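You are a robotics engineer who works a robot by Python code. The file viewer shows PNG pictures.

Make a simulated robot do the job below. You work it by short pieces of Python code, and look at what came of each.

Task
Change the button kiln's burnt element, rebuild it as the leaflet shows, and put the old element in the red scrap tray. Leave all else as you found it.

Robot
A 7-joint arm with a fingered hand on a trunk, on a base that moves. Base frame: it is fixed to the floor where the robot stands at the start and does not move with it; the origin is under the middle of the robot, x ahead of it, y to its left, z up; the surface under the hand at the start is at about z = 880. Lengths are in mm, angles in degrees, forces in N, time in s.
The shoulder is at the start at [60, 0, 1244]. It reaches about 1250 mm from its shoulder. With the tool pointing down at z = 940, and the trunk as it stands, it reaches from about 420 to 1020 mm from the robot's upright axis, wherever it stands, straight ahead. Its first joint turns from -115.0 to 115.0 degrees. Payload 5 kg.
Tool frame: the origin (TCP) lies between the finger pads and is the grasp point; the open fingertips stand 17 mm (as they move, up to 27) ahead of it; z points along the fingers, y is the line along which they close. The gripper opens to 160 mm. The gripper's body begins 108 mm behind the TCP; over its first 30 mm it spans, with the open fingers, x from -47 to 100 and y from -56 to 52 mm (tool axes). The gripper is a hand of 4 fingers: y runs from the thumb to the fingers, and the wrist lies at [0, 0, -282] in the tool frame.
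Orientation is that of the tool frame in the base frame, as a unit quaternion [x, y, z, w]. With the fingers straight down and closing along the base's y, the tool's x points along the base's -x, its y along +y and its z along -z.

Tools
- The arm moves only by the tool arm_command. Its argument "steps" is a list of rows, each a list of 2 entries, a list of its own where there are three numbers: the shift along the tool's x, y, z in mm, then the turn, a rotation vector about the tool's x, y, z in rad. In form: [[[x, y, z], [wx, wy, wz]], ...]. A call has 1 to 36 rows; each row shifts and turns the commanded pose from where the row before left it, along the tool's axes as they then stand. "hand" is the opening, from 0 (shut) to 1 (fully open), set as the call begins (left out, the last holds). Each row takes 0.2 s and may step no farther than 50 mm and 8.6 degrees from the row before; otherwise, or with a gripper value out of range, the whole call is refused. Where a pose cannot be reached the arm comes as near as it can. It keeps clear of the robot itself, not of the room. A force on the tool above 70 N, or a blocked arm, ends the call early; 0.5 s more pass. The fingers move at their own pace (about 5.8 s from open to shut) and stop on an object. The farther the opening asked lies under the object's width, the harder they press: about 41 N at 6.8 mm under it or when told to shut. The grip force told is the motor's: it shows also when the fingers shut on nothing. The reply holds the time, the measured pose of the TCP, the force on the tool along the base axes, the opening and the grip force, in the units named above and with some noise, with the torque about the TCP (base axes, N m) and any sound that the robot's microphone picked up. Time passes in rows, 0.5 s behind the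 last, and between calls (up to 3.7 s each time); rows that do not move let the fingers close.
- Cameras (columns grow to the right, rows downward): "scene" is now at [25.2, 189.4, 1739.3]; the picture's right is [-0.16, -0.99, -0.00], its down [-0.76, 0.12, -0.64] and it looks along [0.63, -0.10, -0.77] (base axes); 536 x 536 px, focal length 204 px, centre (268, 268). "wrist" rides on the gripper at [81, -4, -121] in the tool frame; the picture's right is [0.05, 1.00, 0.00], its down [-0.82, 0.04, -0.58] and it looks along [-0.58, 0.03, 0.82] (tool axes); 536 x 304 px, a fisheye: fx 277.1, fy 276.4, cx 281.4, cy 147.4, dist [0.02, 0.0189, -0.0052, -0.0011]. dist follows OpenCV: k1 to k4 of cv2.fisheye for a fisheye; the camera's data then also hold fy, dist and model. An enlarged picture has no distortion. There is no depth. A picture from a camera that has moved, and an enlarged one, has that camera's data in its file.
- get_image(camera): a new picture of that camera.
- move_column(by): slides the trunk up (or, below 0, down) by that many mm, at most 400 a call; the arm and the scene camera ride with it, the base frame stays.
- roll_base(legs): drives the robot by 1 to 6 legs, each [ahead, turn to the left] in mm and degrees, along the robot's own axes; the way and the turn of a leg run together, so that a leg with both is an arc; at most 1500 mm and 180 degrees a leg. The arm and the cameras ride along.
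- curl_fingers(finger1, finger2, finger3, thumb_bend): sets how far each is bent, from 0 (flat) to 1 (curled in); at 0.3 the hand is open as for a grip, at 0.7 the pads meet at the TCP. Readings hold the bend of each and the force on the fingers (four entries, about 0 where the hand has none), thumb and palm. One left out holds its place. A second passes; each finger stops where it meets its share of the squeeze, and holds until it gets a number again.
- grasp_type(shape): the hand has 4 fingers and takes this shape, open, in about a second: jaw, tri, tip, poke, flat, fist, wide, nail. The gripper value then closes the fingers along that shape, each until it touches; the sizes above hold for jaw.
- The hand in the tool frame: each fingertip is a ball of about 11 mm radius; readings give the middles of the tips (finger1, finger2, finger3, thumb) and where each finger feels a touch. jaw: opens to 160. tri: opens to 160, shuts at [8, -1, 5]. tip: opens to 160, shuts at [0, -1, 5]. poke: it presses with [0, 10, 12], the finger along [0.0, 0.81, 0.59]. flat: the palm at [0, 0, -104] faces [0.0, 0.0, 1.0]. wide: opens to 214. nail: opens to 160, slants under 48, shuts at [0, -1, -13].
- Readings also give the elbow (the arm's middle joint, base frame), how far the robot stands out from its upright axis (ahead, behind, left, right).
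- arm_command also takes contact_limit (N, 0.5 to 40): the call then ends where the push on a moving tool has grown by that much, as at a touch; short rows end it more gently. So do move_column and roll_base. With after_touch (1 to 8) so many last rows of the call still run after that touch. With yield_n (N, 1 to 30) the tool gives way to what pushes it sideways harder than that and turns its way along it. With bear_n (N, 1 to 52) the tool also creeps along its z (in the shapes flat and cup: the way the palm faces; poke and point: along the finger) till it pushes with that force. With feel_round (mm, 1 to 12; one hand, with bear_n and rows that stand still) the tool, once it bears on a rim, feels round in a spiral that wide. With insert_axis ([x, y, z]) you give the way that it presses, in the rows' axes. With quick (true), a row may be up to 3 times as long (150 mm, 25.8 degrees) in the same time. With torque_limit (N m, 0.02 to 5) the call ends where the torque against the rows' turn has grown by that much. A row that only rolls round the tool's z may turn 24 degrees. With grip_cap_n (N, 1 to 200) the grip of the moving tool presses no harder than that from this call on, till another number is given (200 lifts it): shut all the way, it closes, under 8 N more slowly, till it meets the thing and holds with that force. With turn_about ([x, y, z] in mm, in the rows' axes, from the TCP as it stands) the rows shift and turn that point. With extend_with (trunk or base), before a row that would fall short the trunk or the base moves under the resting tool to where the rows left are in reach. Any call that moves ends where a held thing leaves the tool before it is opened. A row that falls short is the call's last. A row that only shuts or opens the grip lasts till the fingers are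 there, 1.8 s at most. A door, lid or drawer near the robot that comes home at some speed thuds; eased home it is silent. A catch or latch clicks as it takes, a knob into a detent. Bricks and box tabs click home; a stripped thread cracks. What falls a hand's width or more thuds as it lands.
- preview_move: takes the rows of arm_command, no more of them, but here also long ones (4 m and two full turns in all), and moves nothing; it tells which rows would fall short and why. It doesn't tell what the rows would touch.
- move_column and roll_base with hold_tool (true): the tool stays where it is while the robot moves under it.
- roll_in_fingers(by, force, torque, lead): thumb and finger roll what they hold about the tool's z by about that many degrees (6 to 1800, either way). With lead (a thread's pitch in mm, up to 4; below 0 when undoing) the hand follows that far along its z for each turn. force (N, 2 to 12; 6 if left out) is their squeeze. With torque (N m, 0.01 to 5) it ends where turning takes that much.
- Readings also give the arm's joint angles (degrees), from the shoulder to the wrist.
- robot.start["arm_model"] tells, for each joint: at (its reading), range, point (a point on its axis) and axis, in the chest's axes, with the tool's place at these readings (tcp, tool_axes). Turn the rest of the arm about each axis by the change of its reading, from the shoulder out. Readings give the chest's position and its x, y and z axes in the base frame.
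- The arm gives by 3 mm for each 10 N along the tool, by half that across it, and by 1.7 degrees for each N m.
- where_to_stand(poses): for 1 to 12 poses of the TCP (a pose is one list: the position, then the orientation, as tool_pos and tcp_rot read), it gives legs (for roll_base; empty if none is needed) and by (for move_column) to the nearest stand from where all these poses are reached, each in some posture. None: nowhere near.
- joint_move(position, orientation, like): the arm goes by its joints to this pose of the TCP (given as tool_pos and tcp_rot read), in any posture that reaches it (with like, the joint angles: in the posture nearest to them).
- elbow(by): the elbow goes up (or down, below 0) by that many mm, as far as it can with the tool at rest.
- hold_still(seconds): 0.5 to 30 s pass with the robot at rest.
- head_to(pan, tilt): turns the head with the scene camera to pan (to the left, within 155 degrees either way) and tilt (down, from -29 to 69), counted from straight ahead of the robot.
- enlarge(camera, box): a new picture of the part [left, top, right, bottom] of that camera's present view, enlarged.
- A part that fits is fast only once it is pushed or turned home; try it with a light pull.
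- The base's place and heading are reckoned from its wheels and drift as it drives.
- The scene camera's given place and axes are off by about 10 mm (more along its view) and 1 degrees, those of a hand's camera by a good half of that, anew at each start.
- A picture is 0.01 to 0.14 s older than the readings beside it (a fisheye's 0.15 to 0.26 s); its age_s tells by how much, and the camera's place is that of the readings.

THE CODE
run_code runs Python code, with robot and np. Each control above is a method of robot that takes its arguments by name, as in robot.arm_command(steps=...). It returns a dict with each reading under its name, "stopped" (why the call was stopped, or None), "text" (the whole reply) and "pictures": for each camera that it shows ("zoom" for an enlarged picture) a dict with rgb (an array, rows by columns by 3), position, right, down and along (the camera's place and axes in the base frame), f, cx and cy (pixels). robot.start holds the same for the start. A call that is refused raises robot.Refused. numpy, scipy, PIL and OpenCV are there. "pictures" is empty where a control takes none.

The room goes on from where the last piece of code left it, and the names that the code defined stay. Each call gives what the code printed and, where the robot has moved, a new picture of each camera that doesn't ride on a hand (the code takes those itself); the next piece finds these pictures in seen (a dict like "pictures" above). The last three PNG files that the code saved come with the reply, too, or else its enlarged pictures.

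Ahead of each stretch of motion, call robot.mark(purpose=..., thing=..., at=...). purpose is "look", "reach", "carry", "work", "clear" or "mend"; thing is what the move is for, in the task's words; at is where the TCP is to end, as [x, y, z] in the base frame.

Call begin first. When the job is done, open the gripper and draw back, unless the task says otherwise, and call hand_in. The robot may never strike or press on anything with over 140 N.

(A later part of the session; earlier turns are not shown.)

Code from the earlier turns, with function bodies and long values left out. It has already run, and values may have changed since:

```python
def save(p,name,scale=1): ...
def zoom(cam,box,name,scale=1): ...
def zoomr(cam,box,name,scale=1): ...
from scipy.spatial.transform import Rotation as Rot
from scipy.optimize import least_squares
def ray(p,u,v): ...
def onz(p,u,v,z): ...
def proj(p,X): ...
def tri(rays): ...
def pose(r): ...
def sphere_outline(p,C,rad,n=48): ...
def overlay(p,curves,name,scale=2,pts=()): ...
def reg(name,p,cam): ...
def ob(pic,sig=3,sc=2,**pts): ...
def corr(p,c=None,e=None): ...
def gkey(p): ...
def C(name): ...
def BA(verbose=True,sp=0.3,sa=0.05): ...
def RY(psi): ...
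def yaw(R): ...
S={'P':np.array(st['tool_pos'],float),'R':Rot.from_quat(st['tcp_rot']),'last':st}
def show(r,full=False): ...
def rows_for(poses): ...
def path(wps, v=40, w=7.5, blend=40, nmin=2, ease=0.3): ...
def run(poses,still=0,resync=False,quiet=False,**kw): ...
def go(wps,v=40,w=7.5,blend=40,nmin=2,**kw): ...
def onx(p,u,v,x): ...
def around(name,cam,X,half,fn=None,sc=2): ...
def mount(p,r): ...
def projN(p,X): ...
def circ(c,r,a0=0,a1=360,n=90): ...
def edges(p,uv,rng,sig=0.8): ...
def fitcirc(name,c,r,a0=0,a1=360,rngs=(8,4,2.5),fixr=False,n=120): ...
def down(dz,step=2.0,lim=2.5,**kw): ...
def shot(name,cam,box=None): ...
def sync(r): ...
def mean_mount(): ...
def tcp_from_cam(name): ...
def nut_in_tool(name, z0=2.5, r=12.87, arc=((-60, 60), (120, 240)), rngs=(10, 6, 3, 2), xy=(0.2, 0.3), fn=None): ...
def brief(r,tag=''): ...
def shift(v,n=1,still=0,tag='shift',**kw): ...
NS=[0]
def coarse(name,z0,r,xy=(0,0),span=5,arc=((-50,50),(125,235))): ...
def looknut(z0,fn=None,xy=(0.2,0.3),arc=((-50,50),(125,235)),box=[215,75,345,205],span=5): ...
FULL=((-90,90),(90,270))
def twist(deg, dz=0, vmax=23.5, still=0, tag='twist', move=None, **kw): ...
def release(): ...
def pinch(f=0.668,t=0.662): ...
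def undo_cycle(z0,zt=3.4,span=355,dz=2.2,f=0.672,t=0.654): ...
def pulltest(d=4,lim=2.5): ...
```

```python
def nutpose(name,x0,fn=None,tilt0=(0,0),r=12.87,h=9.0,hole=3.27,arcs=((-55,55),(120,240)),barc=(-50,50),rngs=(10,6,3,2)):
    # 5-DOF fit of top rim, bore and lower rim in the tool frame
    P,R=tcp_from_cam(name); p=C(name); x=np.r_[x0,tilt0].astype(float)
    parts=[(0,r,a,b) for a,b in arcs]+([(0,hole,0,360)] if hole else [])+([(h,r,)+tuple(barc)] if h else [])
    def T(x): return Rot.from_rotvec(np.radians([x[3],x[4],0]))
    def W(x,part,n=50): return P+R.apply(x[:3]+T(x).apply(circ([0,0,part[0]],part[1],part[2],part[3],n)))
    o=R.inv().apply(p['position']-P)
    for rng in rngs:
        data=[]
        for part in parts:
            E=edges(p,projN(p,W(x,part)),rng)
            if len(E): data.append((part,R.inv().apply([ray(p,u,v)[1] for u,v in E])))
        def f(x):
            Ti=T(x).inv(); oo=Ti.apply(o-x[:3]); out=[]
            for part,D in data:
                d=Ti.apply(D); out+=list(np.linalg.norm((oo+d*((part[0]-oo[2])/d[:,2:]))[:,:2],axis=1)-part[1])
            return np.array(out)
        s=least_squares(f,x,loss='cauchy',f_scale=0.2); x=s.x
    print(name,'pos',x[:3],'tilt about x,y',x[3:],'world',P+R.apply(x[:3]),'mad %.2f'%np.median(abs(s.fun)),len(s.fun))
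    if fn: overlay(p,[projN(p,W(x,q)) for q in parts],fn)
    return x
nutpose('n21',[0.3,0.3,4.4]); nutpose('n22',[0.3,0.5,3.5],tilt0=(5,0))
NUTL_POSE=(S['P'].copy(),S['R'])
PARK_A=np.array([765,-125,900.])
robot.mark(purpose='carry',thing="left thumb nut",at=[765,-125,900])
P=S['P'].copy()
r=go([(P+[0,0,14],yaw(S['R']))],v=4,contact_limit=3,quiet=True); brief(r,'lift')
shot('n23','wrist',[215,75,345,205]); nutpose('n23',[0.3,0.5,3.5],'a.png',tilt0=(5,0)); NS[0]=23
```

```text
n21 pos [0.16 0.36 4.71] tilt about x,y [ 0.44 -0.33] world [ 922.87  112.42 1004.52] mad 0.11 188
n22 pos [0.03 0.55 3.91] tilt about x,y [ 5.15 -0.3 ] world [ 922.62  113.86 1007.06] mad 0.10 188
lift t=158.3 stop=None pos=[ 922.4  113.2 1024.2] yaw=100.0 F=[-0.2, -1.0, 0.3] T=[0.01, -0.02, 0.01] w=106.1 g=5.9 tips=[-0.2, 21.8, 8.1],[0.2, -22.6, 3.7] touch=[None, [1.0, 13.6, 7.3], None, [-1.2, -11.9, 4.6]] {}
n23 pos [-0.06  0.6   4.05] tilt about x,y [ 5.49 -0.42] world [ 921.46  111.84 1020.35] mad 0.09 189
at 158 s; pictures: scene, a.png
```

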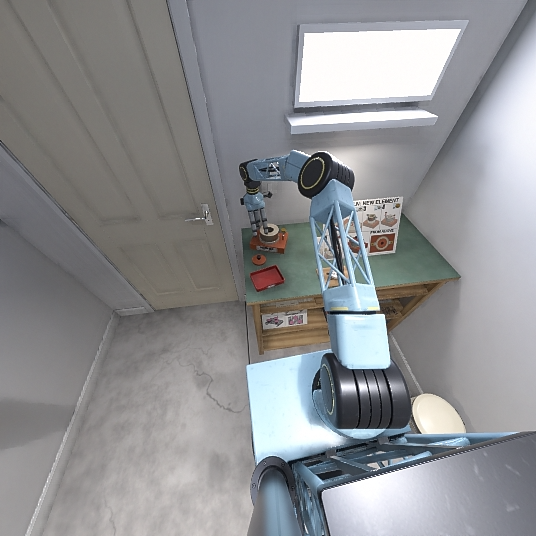

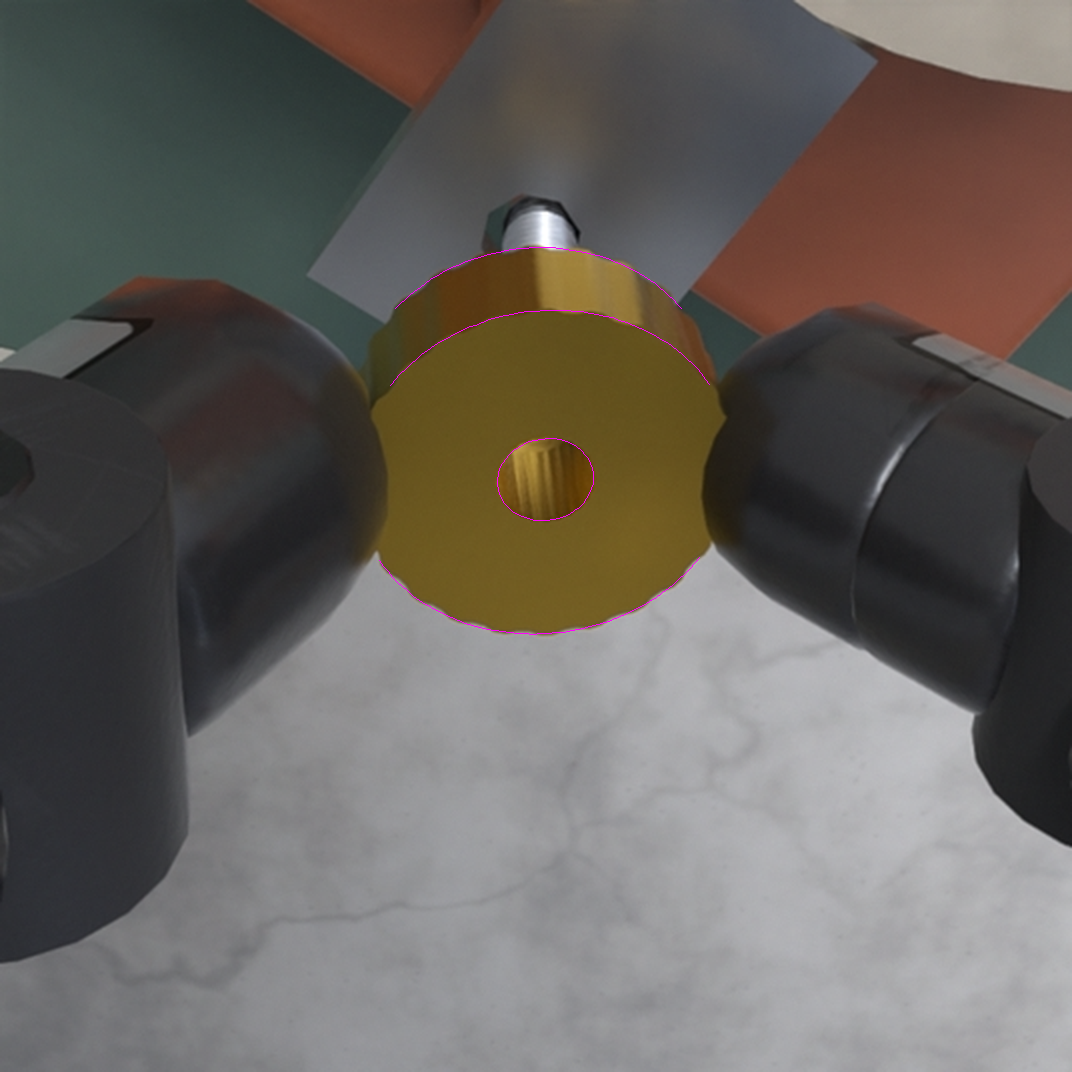

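```python
def RT(psi,tx=0,ty=0): return RY(psi)*Rot.from_rotvec(np.radians([tx,ty,0]))
def angles(R):
    s=least_squares(lambda a:(RT(*a).inv()*R).as_rotvec(),[yaw(R),0,0],xtol=1e-12,ftol=1e-12,gtol=1e-12); return s.x
def path(wps,v=40,w=7.5,blend=40,nmin=2):
    K=[np.r_[S['P'],angles(S['R'])]]+[np.r_[np.array(q[0],float),(list(q[1:])+[0,0])[:3]] for q in wps]
    pts=[K[0]]
    for i in range(1,len(K)-1):
        a,b,c=K[i-1],K[i],K[i+1]
        la,lc=np.linalg.norm((b-a)[:3]),np.linalg.norm((c-b)[:3])
        bl=blend[i-1] if isinstance(blend,(list,tuple)) else blend
        A=b+(a-b)*min(bl/max(la,1e-6),0.5); B=b+(c-b)*min(bl/max(lc,1e-6),0.5)
        for t in np.linspace(0,1,15): pts.append((1-t)**2*A+2*t*(1-t)*b+t*t*B)
    pts.append(K[-1]); pts=np.array(pts); d=np.diff(pts,axis=0)
    s=np.r_[0,np.cumsum(np.maximum(np.linalg.norm(d[:,:3],axis=1)/v,np.linalg.norm(d[:,3:],axis=1)/w)+1e-9)]
    n=max(nmin,int(np.ceil(s[-1]+min(2.5,s[-1]*0.6))))
    e=min(0.5,max(1e-3,1-s[-1]/n))
    def prof(t):
        vm=1/(1-e)
        return vm*t*t/(2*e) if t<e else (1-vm*(1-t)**2/(2*e) if t>1-e else vm*(t-e/2))
    out=[]
    for k in range(1,n+1):
        q=np.array([np.interp(prof(k/n)*s[-1],s,pts[:,j]) for j in range(6)]); out.append((q[:3],RT(*q[3:])))
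    return out
PARK_A=np.array([770,-118.]); PARK_B=np.array([792,-80.])
robot.mark(purpose='carry',thing="left thumb nut",at=[770,-118,900])
r=go([((905,90,1048),95,0),((770,-118,1040),62,-5),((770,-118,912),60,-5.3)],v=32,blend=[20,55],still=1)
print(r['joint angles'])
shot('n24','wrist',[215,75,345,205]); nutpose('n24',[0,0.6,4],'a.png',tilt0=(5,0)); NS[0]=24
save(shot('w13','wrist'),'b.png',2)
save(shot('s13_kiln','scene',[238,210,298,270]),'c.png',2)
```

```text
t=161.7 stop=None pos=[ 769.4 -118.9  913.2] yaw=60.20 tilt=[-4.81  2.37] cmd=[ 770. -118.  912.] F=[0.0, -0.5, -0.3] T=[0.02, 0.02, -0.06] w=106.1 g=6.4 ff=[0.1, 5.9, 0.0, 0.0, 5.8, 0.0]
    {'fingertips': [[29.5, 94.7, 3.5], [-0.2, 21.8, 8.1], [-30.7, 93.5, 5.1], [0.2, -22.6, 3.7]], 'touch': [None, [1.5, 12.9, 7.2], None, [-1.0, -12.7, 3.8]], "joints allow a turn about the tool's z of": [360.0, -50.0]}
[28.4, 55.4, 27.6, 88.7, -28.5, 48.5, -140.2]
n24 pos [-0.03  0.61  4.02] tilt about x,y [ 5.59 -0.2 ] world [ 768.97 -117.22  908.96] mad 0.09 196
at 162 s; pictures: scene, a.png, b.png, c.png
```

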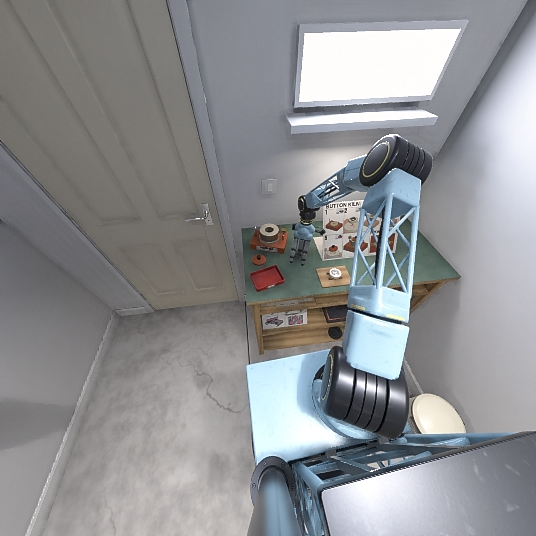

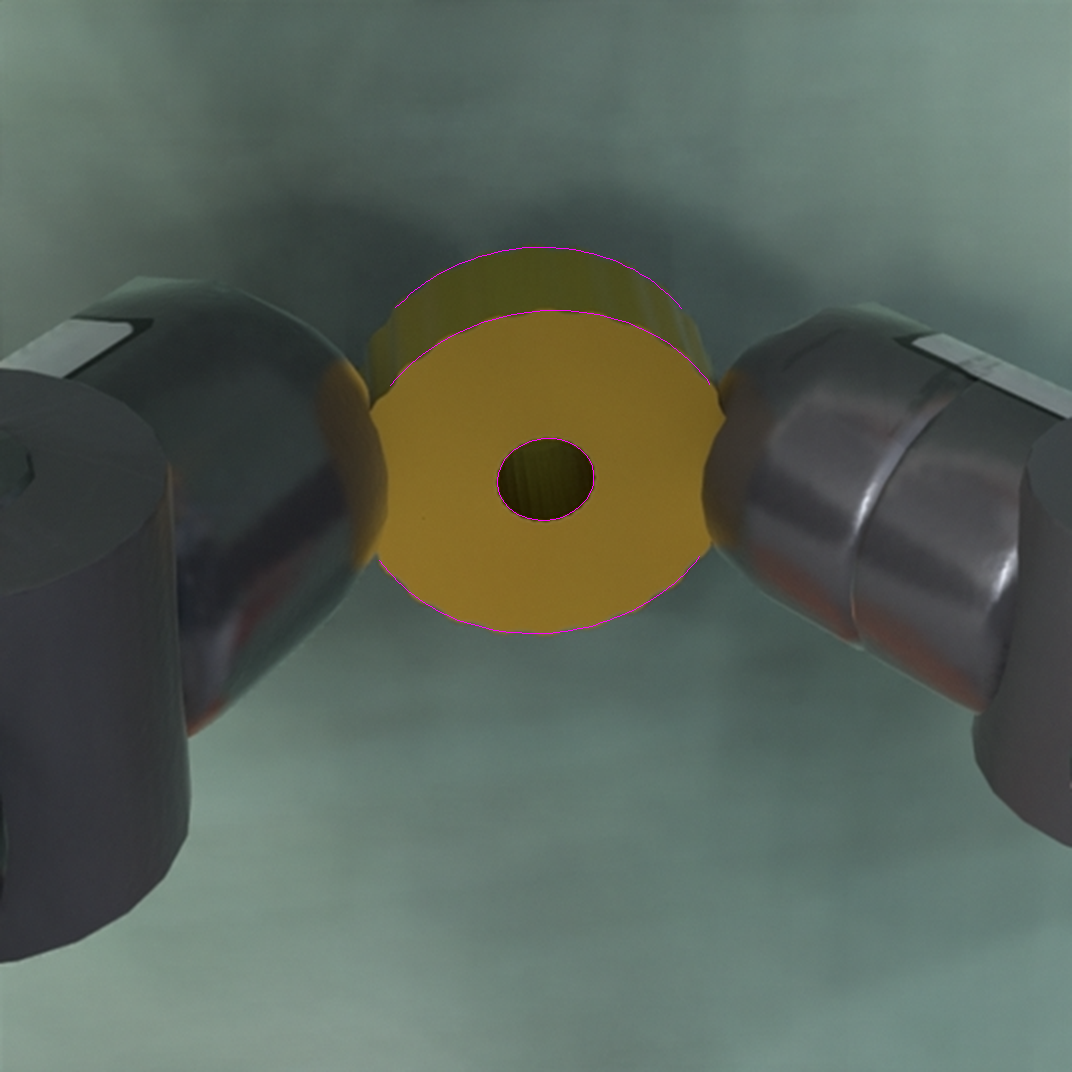

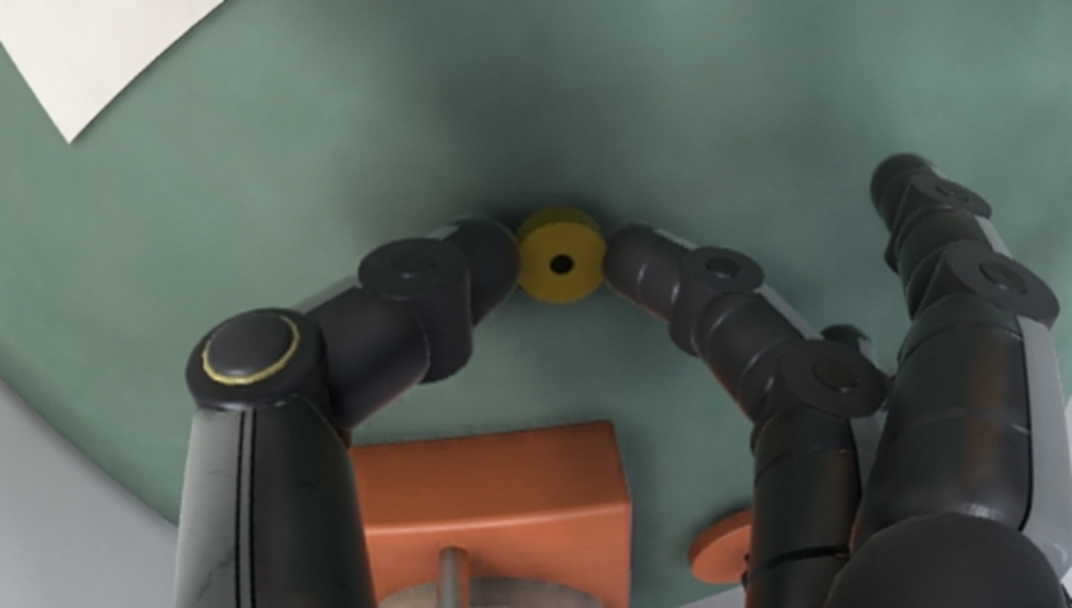

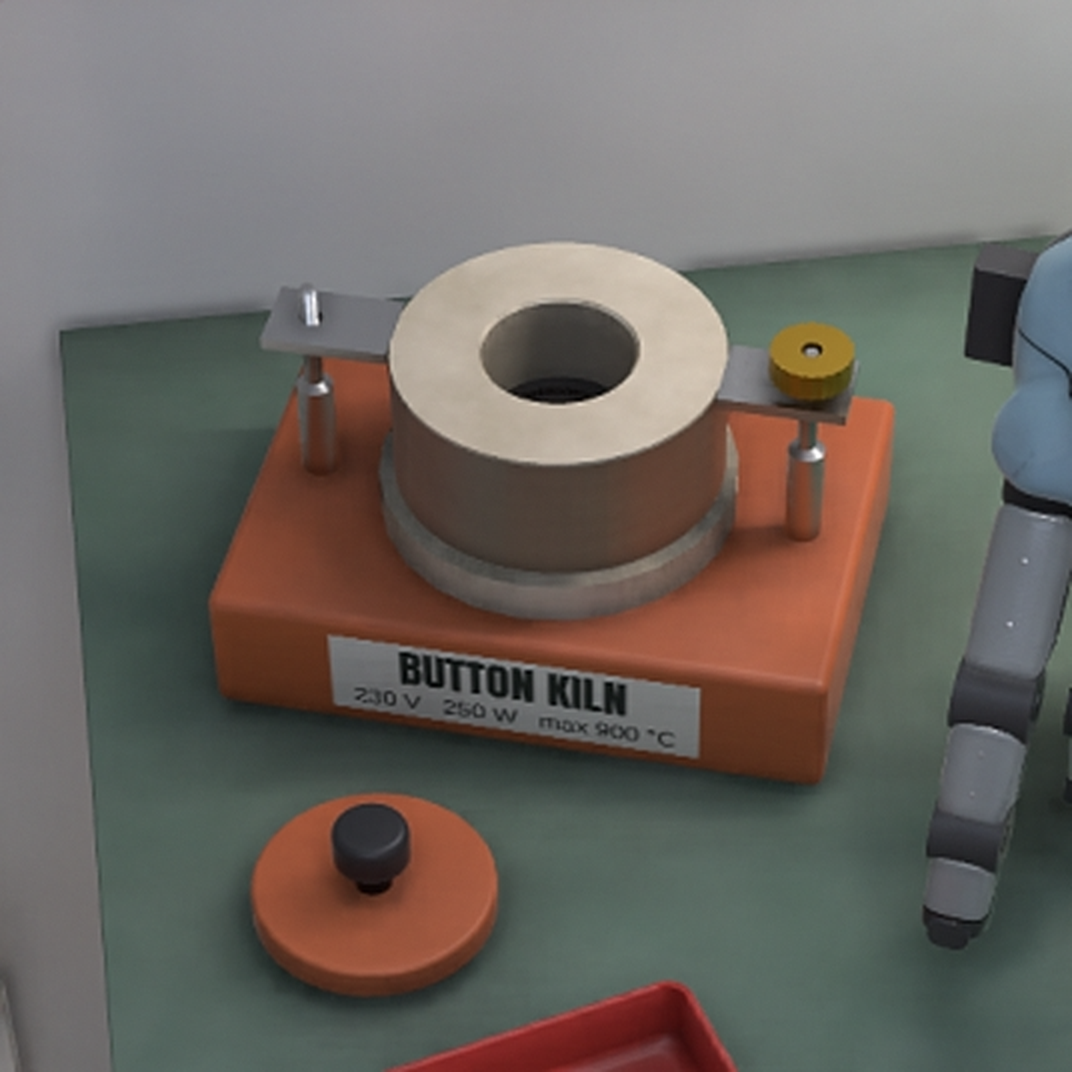

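```python
nr=onz(C('s13_kiln'),812/2,351/2,1000.4); print(nr)
r=down(16,1.5,2.0,quiet=True); brief(r,'down')
shot('n25','wrist',[215,75,345,205]); nutpose('n25',[0,0.6,4],tilt0=(5,0))
if r['stopped']:
    robot.mark(purpose='clear',thing="left thumb nut",at=[770,-118,950])
    r=robot.curl_fingers(finger2=0.595,thumb_bend=0.595); S['last']=r; brief(r,'open')
    shot('n26','wrist',[215,75,345,205]); xa=nutpose('n26',[0,0.6,4.5],'a.png',tilt0=(5,0),rngs=(16,10,6,3,2)); NS[0]=26
    A_POSE=(S['P'].copy(),S['R'],xa)
```

```text
[ 861.84  -34.49 1000.4 ]
down t=164.5 stop=stopped in row 11: the force on the tool changed by as much as was asked; the commanded pose now lies on the row's line, as far along as the tool got pos=[ 769.1 -119.8  901.7] yaw=60.2 F=[-1.2, 1.5, 7.2] T=[-0.08, -0.09, -0.01] w=106.8 g=10.7 tips=[-0.5, 21.6, 7.5],[0.4, -22.5, 5.4] touch=[None, [1.4, 12.7, 8.2], None, [-2.9, -20.5, 14.0]] {}
n25 pos [0.03 0.48 4.13] tilt about x,y [4.33 0.1 ] world [ 767.15 -117.76  898.33] mad 0.10 200
open t=165.8 stop=None pos=[ 769.2 -120.1  903. ] yaw=60.3 F=[-1.64, 0.8, 5.38] T=[-0.13, -0.28, 0.01] w=126.7 g=4.5 tips=[-0.4, 31.0, 7.4],[0.3, -44.9, 4.6] touch=[None, None, None, [-3.0, -49.0, 18.8]] {}
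n26 pos [-0.15  1.47  8.34] tilt about x,y [ 5.25 -0.78] world [ 767.03 -118.02  893.97] mad 0.09 195
at 166 s; pictures: scene, a.png
```

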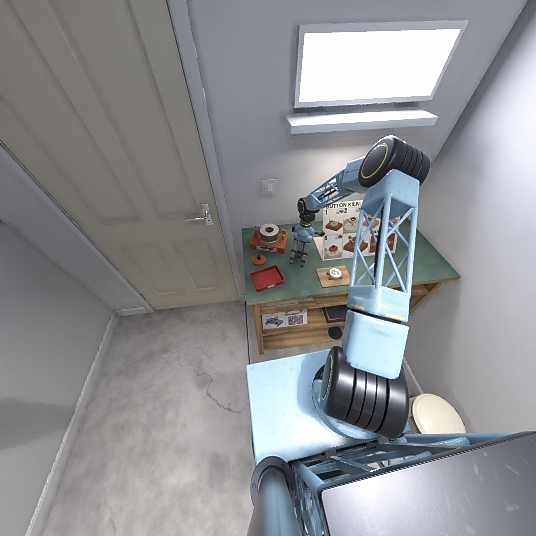

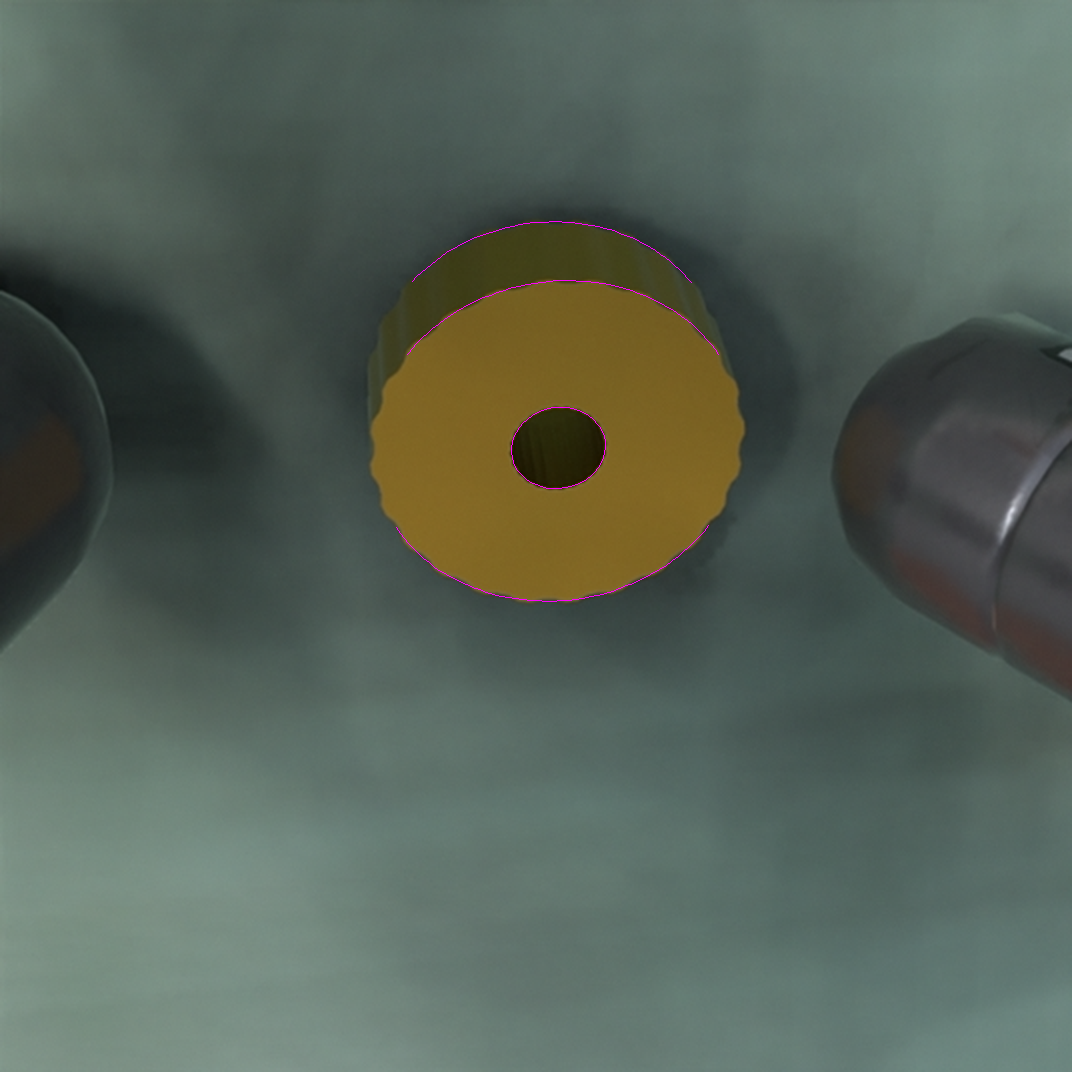

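```python
def rebase(name=None,k=0.7,zonly=False):
    m=pose(S['last'])[0]
    if name: m=(m+tcp_from_cam(name)[0])/2
    d=k*(m-S['P'])
    if zonly: d[:2]=0
    S['P']=S['P']+d; print('rebase',d)
S['P'][2]=900.0
robot.mark(purpose='reach',thing="right thumb nut",at=[862,-34,1007])
r=go([((770,-118,1045),25,-1),((nr[0],nr[1],1045),-95,0),((nr[0],nr[1],1028),-112,0)],v=30,w=8.0,blend=[30,14],still=1,hand=0.25)
print(r['shape'],r['joint angles'])
x=looknut(27.5,'a.png',arc=FULL); rebase('n%d'%NS[0],zonly=True)
```

```text
t=171.3 stop=None pos=[ 862.6  -34.4 1026.2] yaw=-112.18 tilt=[-0.25 -0.03] cmd=[ 861.84  -34.49 1028.  ] F=[0.4, -1.0, -0.4] T=[0.03, 0.01, -0.03] w=40.9 g=0.0 ff=[0.1, 0.1, 0.1, 0.0, 0.0, 0.0]
    {'fingertips': [[29.4, 123.6, -14.5], [0.1, 30.7, 5.4], [-30.0, 122.8, -12.3], [0.1, -32.3, 4.6]], "joints allow a turn about the tool's z of": [180.0, -220.0]}
tip [-3.5, 49.1, -10.1, 77.0, 9.2, 54.8, 13.6]
n27 in tool [ 0.14  1.35 27.13] world [861.56 -35.11 999.52] mad 0.13 116
rebase [ 0.   0.  -1.1]
at 171 s; pictures: scene, a.png
```

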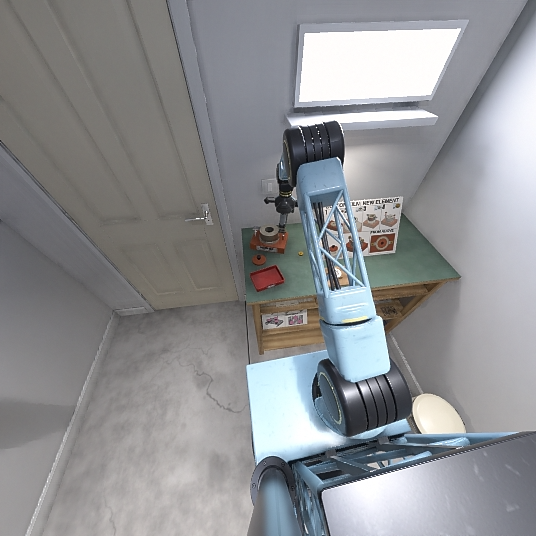

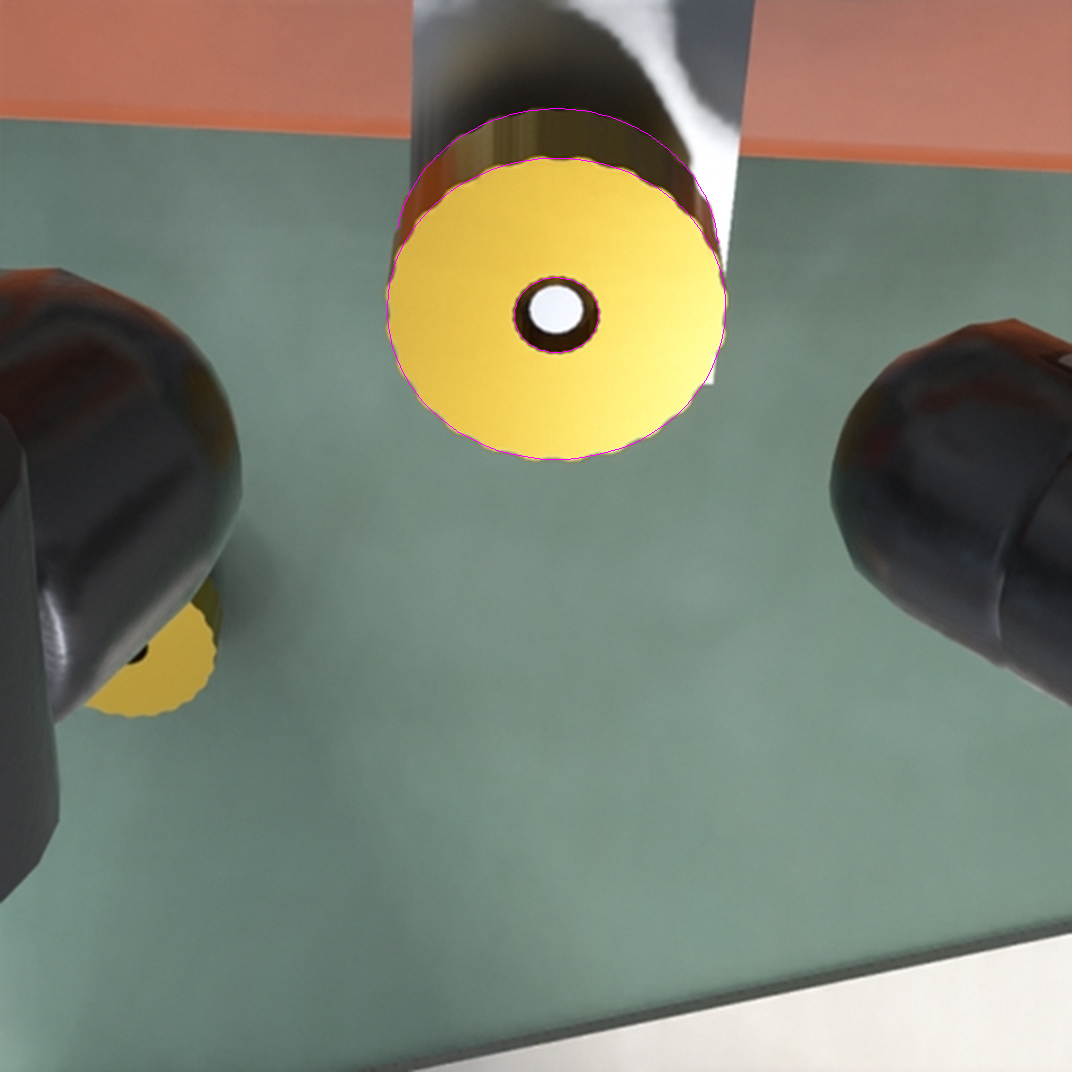

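```python
tgt=S['P']+S['R'].apply([x[0]-0.2,x[1]-0.2,x[2]-6.9])
r=go([(tgt,-112)],v=10,still=1,hand=0.22,quiet=True); brief(r,'down')
x=looknut(6.9,arc=FULL)
robot.mark(purpose='work',thing="right thumb nut",at=[862,-34,1011])
e=np.array([x[0]-0.2,x[1]-0.2,x[2]-6.9]); e[np.abs(e)<0.5]=0
r=shift(0.6*e,still=3,hand=0,grip_cap_n=11,tag='close')
x=looknut(6.9,'a.png')
r=twist(203,dz=0.3,still=2,contact_limit=8,torque_limit=0.35); print(r['joint angles'],r['finger forces'])
x=looknut(6.7,'b.png')
```

```text
down t=172.6 stop=None pos=[ 862.8  -35.5 1005.9] yaw=-112.0 F=[-0.1, -0.4, -0.5] T=[-0.02, 0.02, 0.01] w=36.0 g=0.0 tips=[-0.3, 26.8, 6.2],[-0.5, -30.2, 3.8] touch=None {}
n28 in tool [ 0.77 -1.04  6.26] world [ 860.37  -34.17 1000.13] mad 0.14 118
close t=174.7 stop=None pos=[ 861.3  -34.8 1007.7] yaw=-112.0 F=[1.12, -0.2, 1.22] T=[0.01, -0.03, 0.03] w=22.3 g=10.6 tips=[0.3, 19.7, 4.7],[-0.2, -23.1, 4.5] touch=[None, [0.2, 13.3, 8.1], None, [-0.2, -13.0, 7.5]] {}
n29 in tool [ 0.17 -0.16  7.57] world [ 861.51  -34.27 1001.42] mad 0.13 118
twist t=177.5 stop=None pos=[ 861.4  -36.  1010.2] yaw=91.3 F=[2.67, -1.3, 3.15] T=[0.0, -0.04, -0.04] w=21.2 g=4.7 tips=[-0.1, 18.5, 6.5],[-0.2, -23.1, 4.5] touch=[None, [0.6, 10.1, 9.3], None, [-1.0, -14.4, 8.7]] {}
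[23.1, 55.0, 35.7, 77.5, -34.4, 58.5, -162.1] [0.0, 2.7, 0.1, 0.0, 5.7, 0.0]
n30 in tool [-1.08 -1.4   8.96] world [ 860.58  -33.99 1001.39] mad 0.13 115
at 178 s; pictures: scene, a.png, b.png
```

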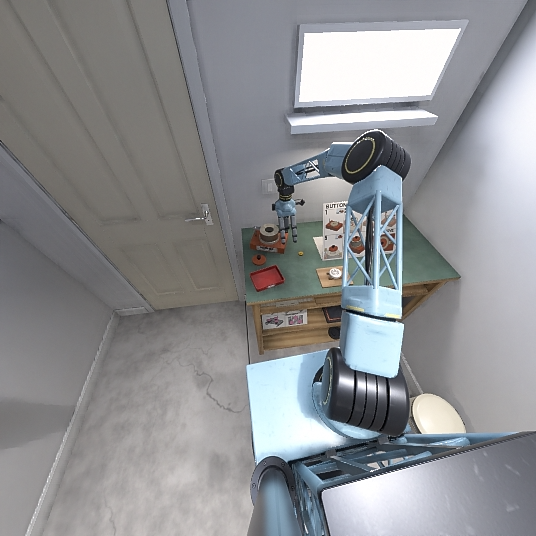

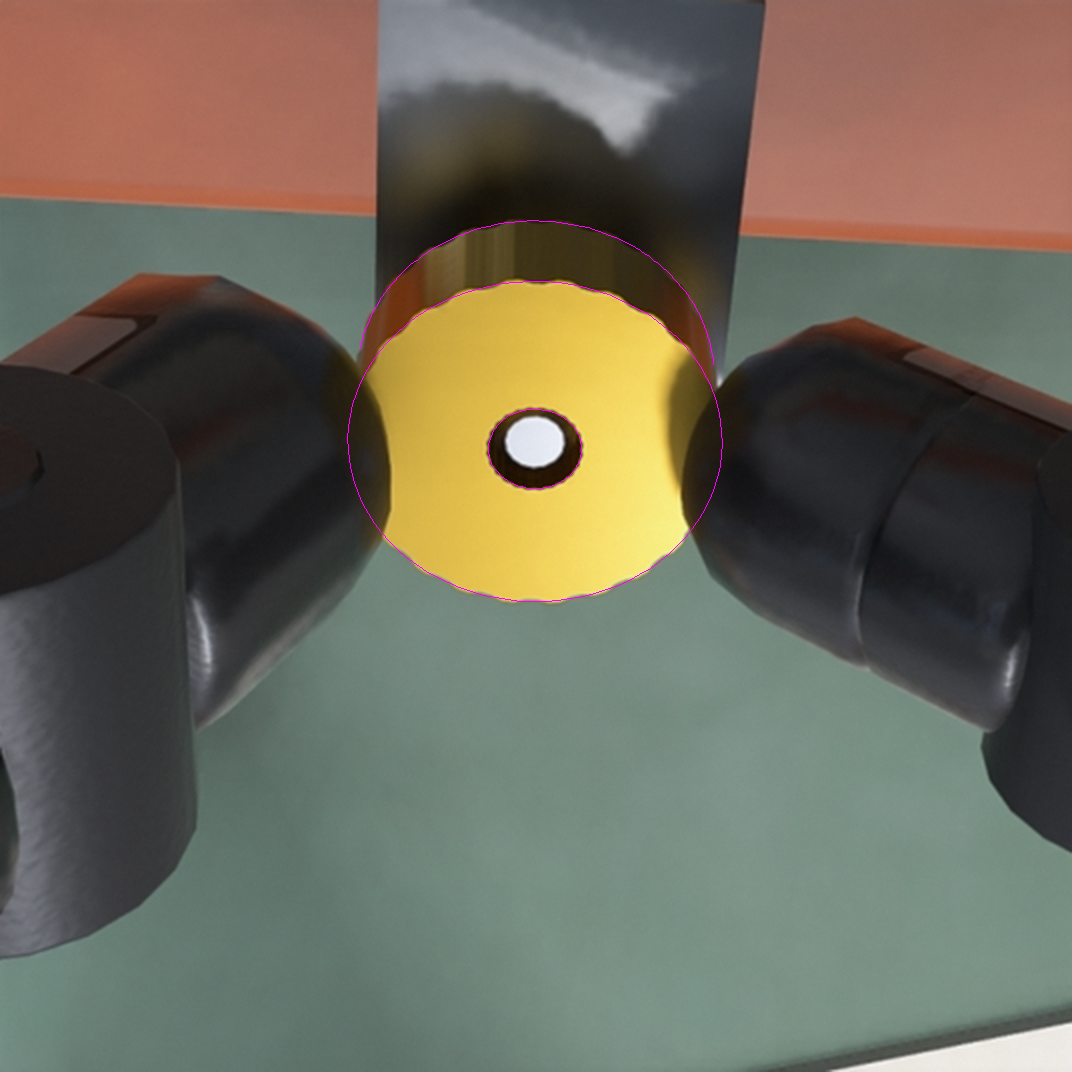

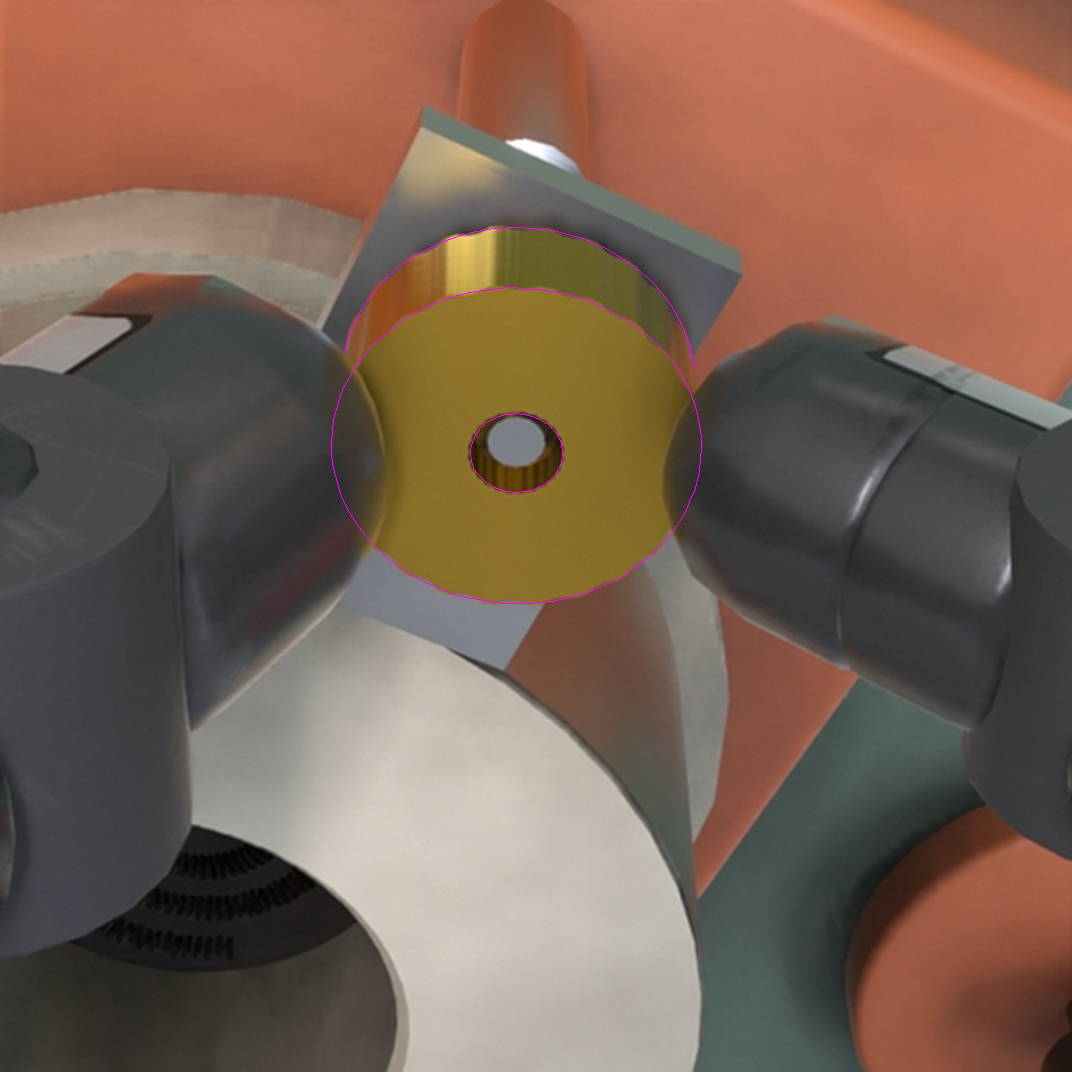

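```python
def undo_cycle(z0,zt=3.4,span=358,dz=2.2,f=0.672,t=0.654):
    release(); x=looknut(z0,arc=FULL)
    r=twist(-span,dz=-(x[2]-zt),move=[0.6*x[0],0.6*x[1],0],still=1,contact_limit=5,tag='back',grip_cap_n=18)
    x=looknut(zt,'a.png',arc=FULL)
    if r['stopped'] or np.hypot(*x[:2])>1.9: print('HALT'); return None
    pinch(f,t); x=looknut(zt)
    r=twist(span,dz=dz,still=2,contact_limit=9); print(r['joint angles'],r['finger forces'])
    x=looknut(zt,'b.png')
    return None if r['stopped'] else (r,x)
out=undo_cycle(8,zt=6.0,dz=0.5)
if out: out=undo_cycle(5.5,zt=5.0,dz=0.8)
```

```text
n31 in tool [-0.34 -2.99  6.82] world [ 861.74  -33.46 1000.56] mad 0.11 105
back t=183.1 stop=None pos=[ 860.   -35.2 1006.3] yaw=92.9 F=[-0.3, -0.1, -0.4] T=[0.03, -0.01, 0.01] w=130.3 g=0.0 tips=[0.3, 28.5, 5.7],[0.5, -30.3, 4.4] touch=None {}
n32 in tool [0.79 0.35 4.85] world [ 860.49  -35.29 1001.33] mad 0.10 105
pinch t=184.3 stop=None pos=[ 862.3  -35.6 1006.7] yaw=93.2 F=[1.0, -0.36, 0.84] T=[0.01, -0.01, -0.02] w=122.4 g=6.5 tips=[0.4, 21.0, 7.9],[-0.4, -23.0, 5.3] touch=[None, [0.4, 12.0, 8.4], None, [-0.6, -13.0, 5.8]] {}
    [0.0, 5.5, 0.1, 0.1, 7.2, 0.1] [0.14, 0.65, 0.14, 0.66]
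n33 in tool [ 0.12 -0.02  5.44] world [ 860.73  -32.87 1001.8 ] mad 0.12 119
twist t=188.6 stop=None pos=[ 862.5  -35.8 1007.1] yaw=91.3 F=[0.11, 0.03, -0.04] T=[0.0, 0.01, -0.02] w=122.9 g=7.0 tips=[-1.2, 21.3, 6.8],[0.3, -22.8, 4.0] touch=[None, [0.6, 13.7, 6.5], None, [-0.6, -12.8, 5.1]] {}
[23.2, 55.4, 36.1, 77.2, -34.9, 58.6, -162.0] [0.0, 6.8, 0.1, 0.1, 6.5, 0.0]
n34 in tool [-0.13  0.25  4.81] world [ 861.34  -33.56 1001.29] mad 0.12 117
n35 in tool [-0.81  0.33  4.69] world [ 862.05  -33.83 1001.96] mad 0.10 104
back t=194.0 stop=None pos=[ 861.5  -34.4 1005.5] yaw=93.1 F=[-0.3, 0.5, -0.1] T=[-0.01, -0.02, 0.0] w=130.5 g=0.0 tips=[-0.8, 28.8, 5.4],[-0.2, -30.9, 3.8] touch=None {}
n36 in tool [ 0.38 -1.17  4.35] world [ 863.48  -33.3  1001.43] mad 0.11 109
pinch t=195.3 stop=None pos=[ 862.   -34.6 1005.4] yaw=93.2 F=[1.02, 0.16, 0.24] T=[0.01, 0.01, -0.03] w=122.7 g=6.8 tips=[0.1, 20.9, 8.1],[0.7, -23.4, 4.9] touch=[None, [0.9, 12.5, 8.2], None, [-0.7, -13.3, 4.9]] {}
    [0.0, 5.9, 0.0, 0.0, 8.4, 0.0] [0.14, 0.65, 0.14, 0.65]
n37 in tool [ 0.49 -0.23  4.79] world [ 860.4   -32.94 1001.13] mad 0.12 112
twist t=199.6 stop=None pos=[ 863.3  -34.8 1007.4] yaw=91.5 F=[2.08, -1.22, -0.06] T=[-0.03, 0.0, -0.04] w=122.0 g=7.5 tips=[0.1, 20.9, 8.1],[0.5, -22.0, 3.7] touch=[None, [1.6, 13.0, 7.9], None, [-1.4, -12.5, 5.2]] {}
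[23.0, 55.2, 35.8, 77.3, -34.3, 58.3, -162.4] [0.1, 6.6, 0.0, 0.0, 9.2, 0.0]
n38 in tool [0.63 0.6  4.7 ] world [ 861.17  -33.32 1003.99] mad 0.13 114
at 200 s; pictures: scene, a.png, b.png
```

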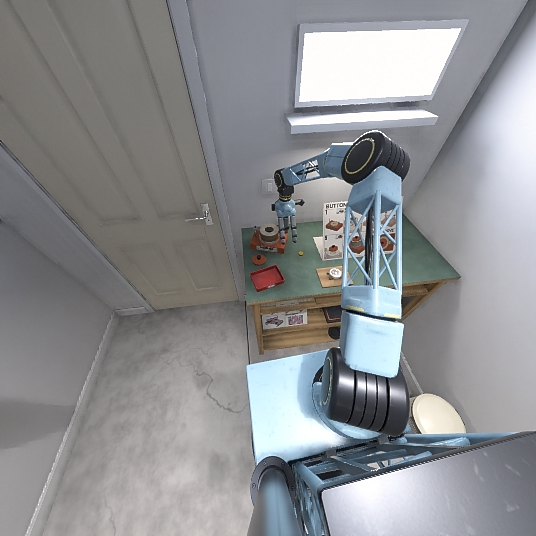

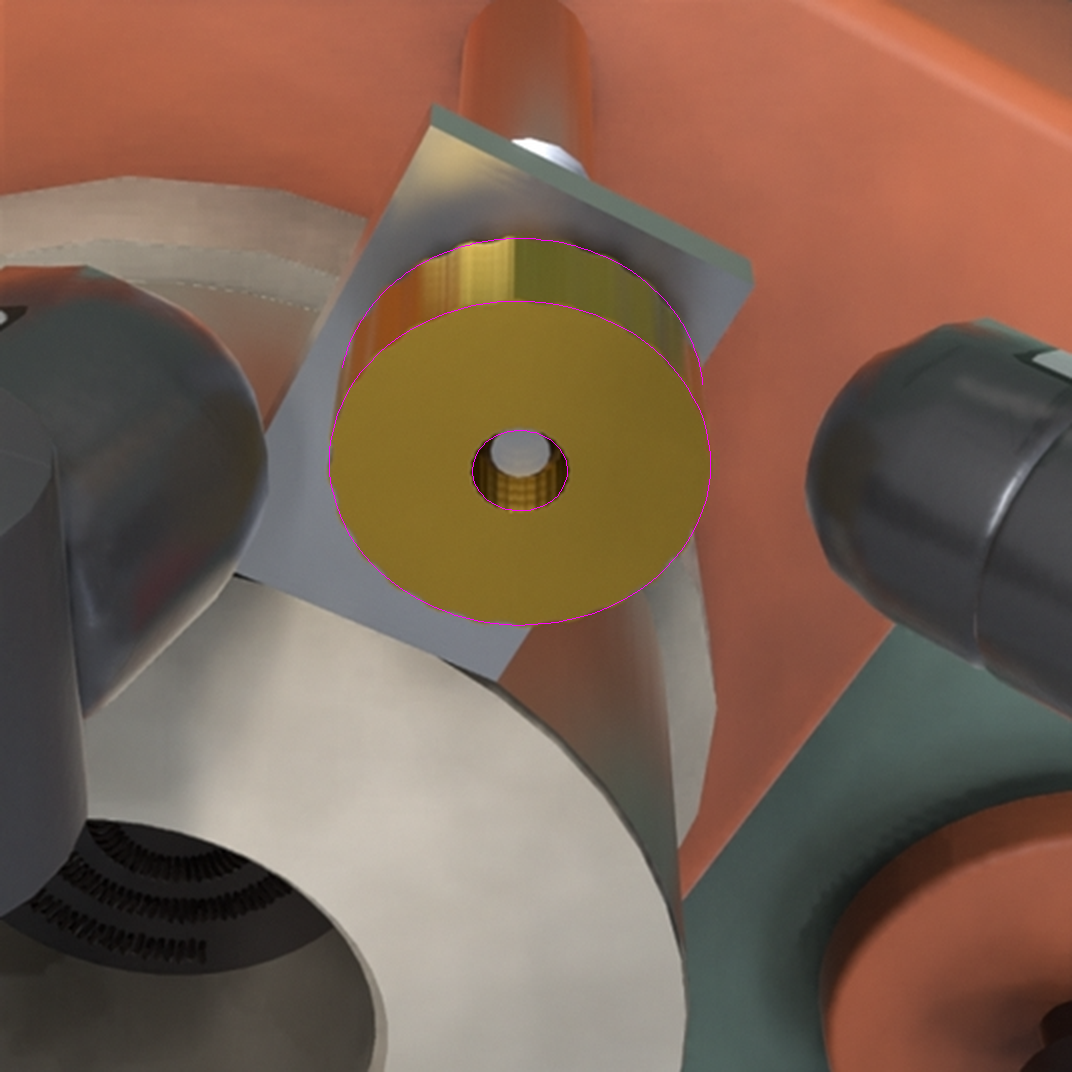

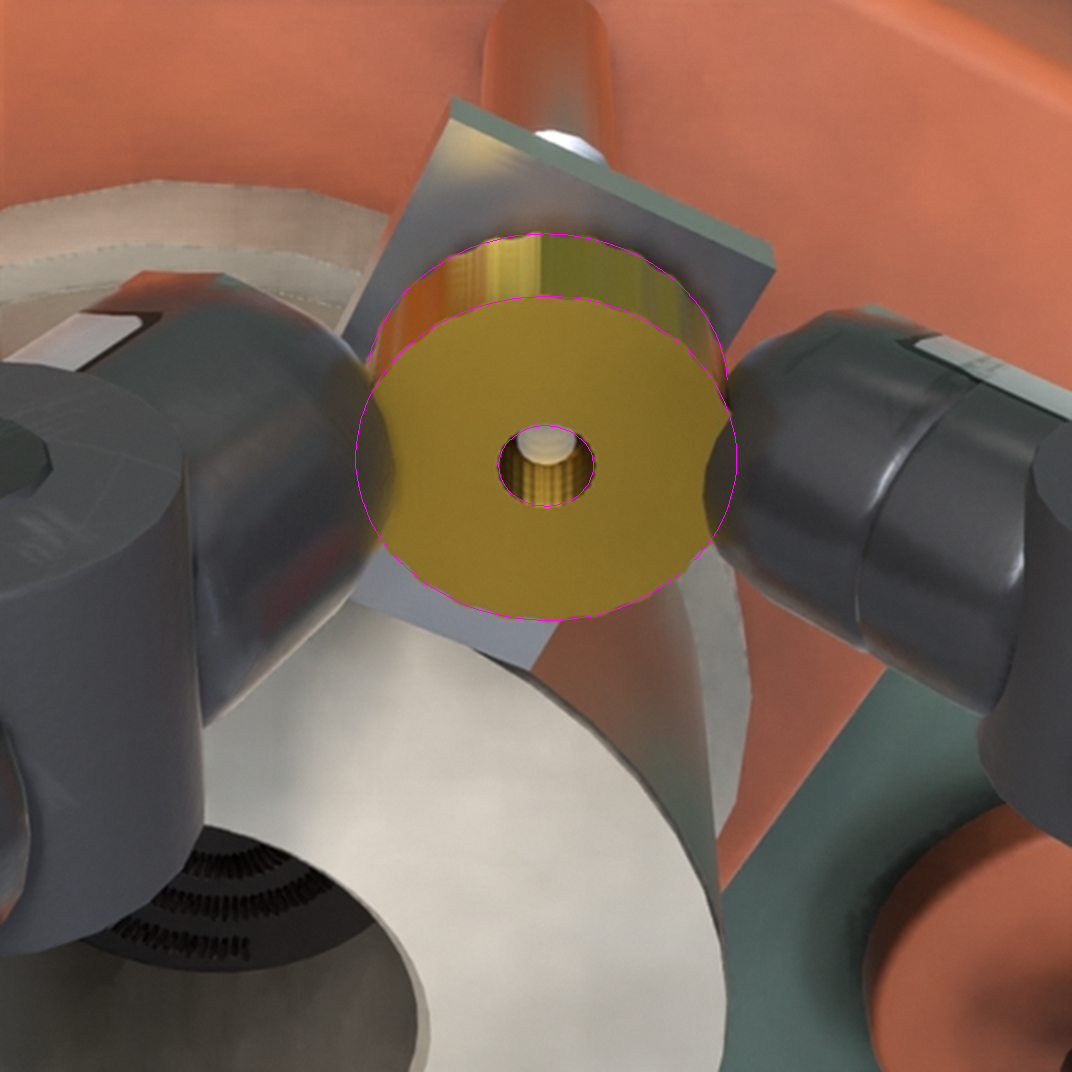

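```python
out=undo_cycle(4.7,zt=5.0,dz=1.0)
if out:
    xx=nutpose('n%d'%NS[0],out[1])
    if abs(xx[3])<2: out=undo_cycle(4.7,zt=5.0,dz=3.0); xx=nutpose('n%d'%NS[0],[0.2,0.4,4.6],tilt0=(3,0),fn='b.png')
```

```text
n39 in tool [ 0.94 -0.21  4.53] world [ 862.67  -34.19 1002.06] mad 0.11 104
back t=204.9 stop=None pos=[ 860.   -35.3 1007.5] yaw=92.4 F=[0.7, 0.9, 0.8] T=[-0.04, 0.0, -0.01] w=131.0 g=0.0 tips=[-0.6, 27.7, 7.5],[0.3, -30.3, 4.5] touch=None {}
n40 in tool [ 0.13 -0.39  4.36] world [ 860.68  -33.91 1004.68] mad 0.09 100
pinch t=206.2 stop=None pos=[ 862.8  -34.7 1008. ] yaw=92.8 F=[2.13, 0.04, 0.35] T=[0.0, 0.0, -0.01] w=122.4 g=8.1 tips=[0.2, 21.1, 6.7],[0.0, -23.4, 4.5] touch=[None, [1.0, 12.0, 6.9], None, [-0.5, -12.4, 4.4]] {}
    [0.1, 6.0, 0.0, 0.1, 10.2, 0.1] [0.14, 0.65, 0.14, 0.65]
n41 in tool [ 0.43 -0.41  4.94] world [ 862.38  -33.11 1003.15] mad 0.12 115
twist t=210.5 stop=None pos=[ 862.2  -33.7 1009.2] yaw=91.3 F=[2.69, 0.08, -0.19] T=[0.0, -0.02, -0.03] w=121.3 g=6.8 tips=[0.0, 20.8, 8.0],[0.1, -22.3, 2.7] touch=[None, [0.9, 13.0, 8.5], None, [-1.6, -11.7, 6.1]] {}
[22.7, 54.9, 35.2, 77.4, -34.1, 58.2, -162.3] [0.0, 6.3, 0.0, 0.1, 8.6, 0.0]
n42 in tool [0.18 0.6  5.63] world [ 860.78  -33.79 1004.61] mad 0.13 110
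n42 pos [-0.1   0.58  6.13] tilt about x,y [-0.14 -0.53] world [ 860.8   -33.51 1004.11] mad 0.10 187
n43 in tool [-0.05 -0.24  5.43] world [ 860.72  -34.43 1004.64] mad 0.10 102
back t=216.1 stop=None pos=[ 860.7  -33.2 1008.9] yaw=92.7 F=[-0.3, 0.3, -0.4] T=[-0.03, -0.01, 0.02] w=130.5 g=0.1 tips=[-0.1, 27.8, 7.0],[-0.3, -30.2, 4.1] touch=None {}
n44 in tool [ 0.24 -0.79  5.08] world [ 860.96  -33.9  1004.06] mad 0.11 110
pinch t=217.3 stop=None pos=[ 861.2  -33.2 1009.2] yaw=92.9 F=[1.0, 0.32, 0.43] T=[-0.01, 0.01, -0.02] w=123.0 g=7.7 tips=[0.0, 20.1, 8.1],[0.1, -23.1, 5.4] touch=[None, [0.9, 11.4, 6.9], None, [-1.3, -13.0, 5.3]] {}
    [0.1, 6.1, 0.0, 0.1, 8.5, 0.0] [0.14, 0.65, 0.14, 0.65]
n45 in tool [ 0.55 -0.31  5.17] world [ 861.48  -34.37 1002.33] mad 0.12 114
twist t=221.6 stop=None pos=[ 861.9  -33.7 1010.6] yaw=91.0 F=[0.38, -0.42, -0.48] T=[-0.02, 0.0, 0.0] w=120.6 g=8.2 tips=[0.0, 22.3, 8.0],[0.2, -21.3, 2.9] touch=[None, [0.1, 13.5, 7.3], None, [-0.3, -10.5, 4.2]] {}
[23.0, 55.0, 35.9, 77.3, -34.5, 58.7, -161.8] [0.0, 7.7, 0.1, 0.0, 8.0, 0.0]
n46 in tool [0.18 0.87 5.89] world [ 860.92  -33.21 1005.72] mad 0.08 61
n46 pos [0.48 1.6  5.44] tilt about x,y [ 6.41 -0.05] world [ 860.21  -33.51 1006.18] mad 0.10 191
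at 222 s; pictures: scene, a.png, b.png
```

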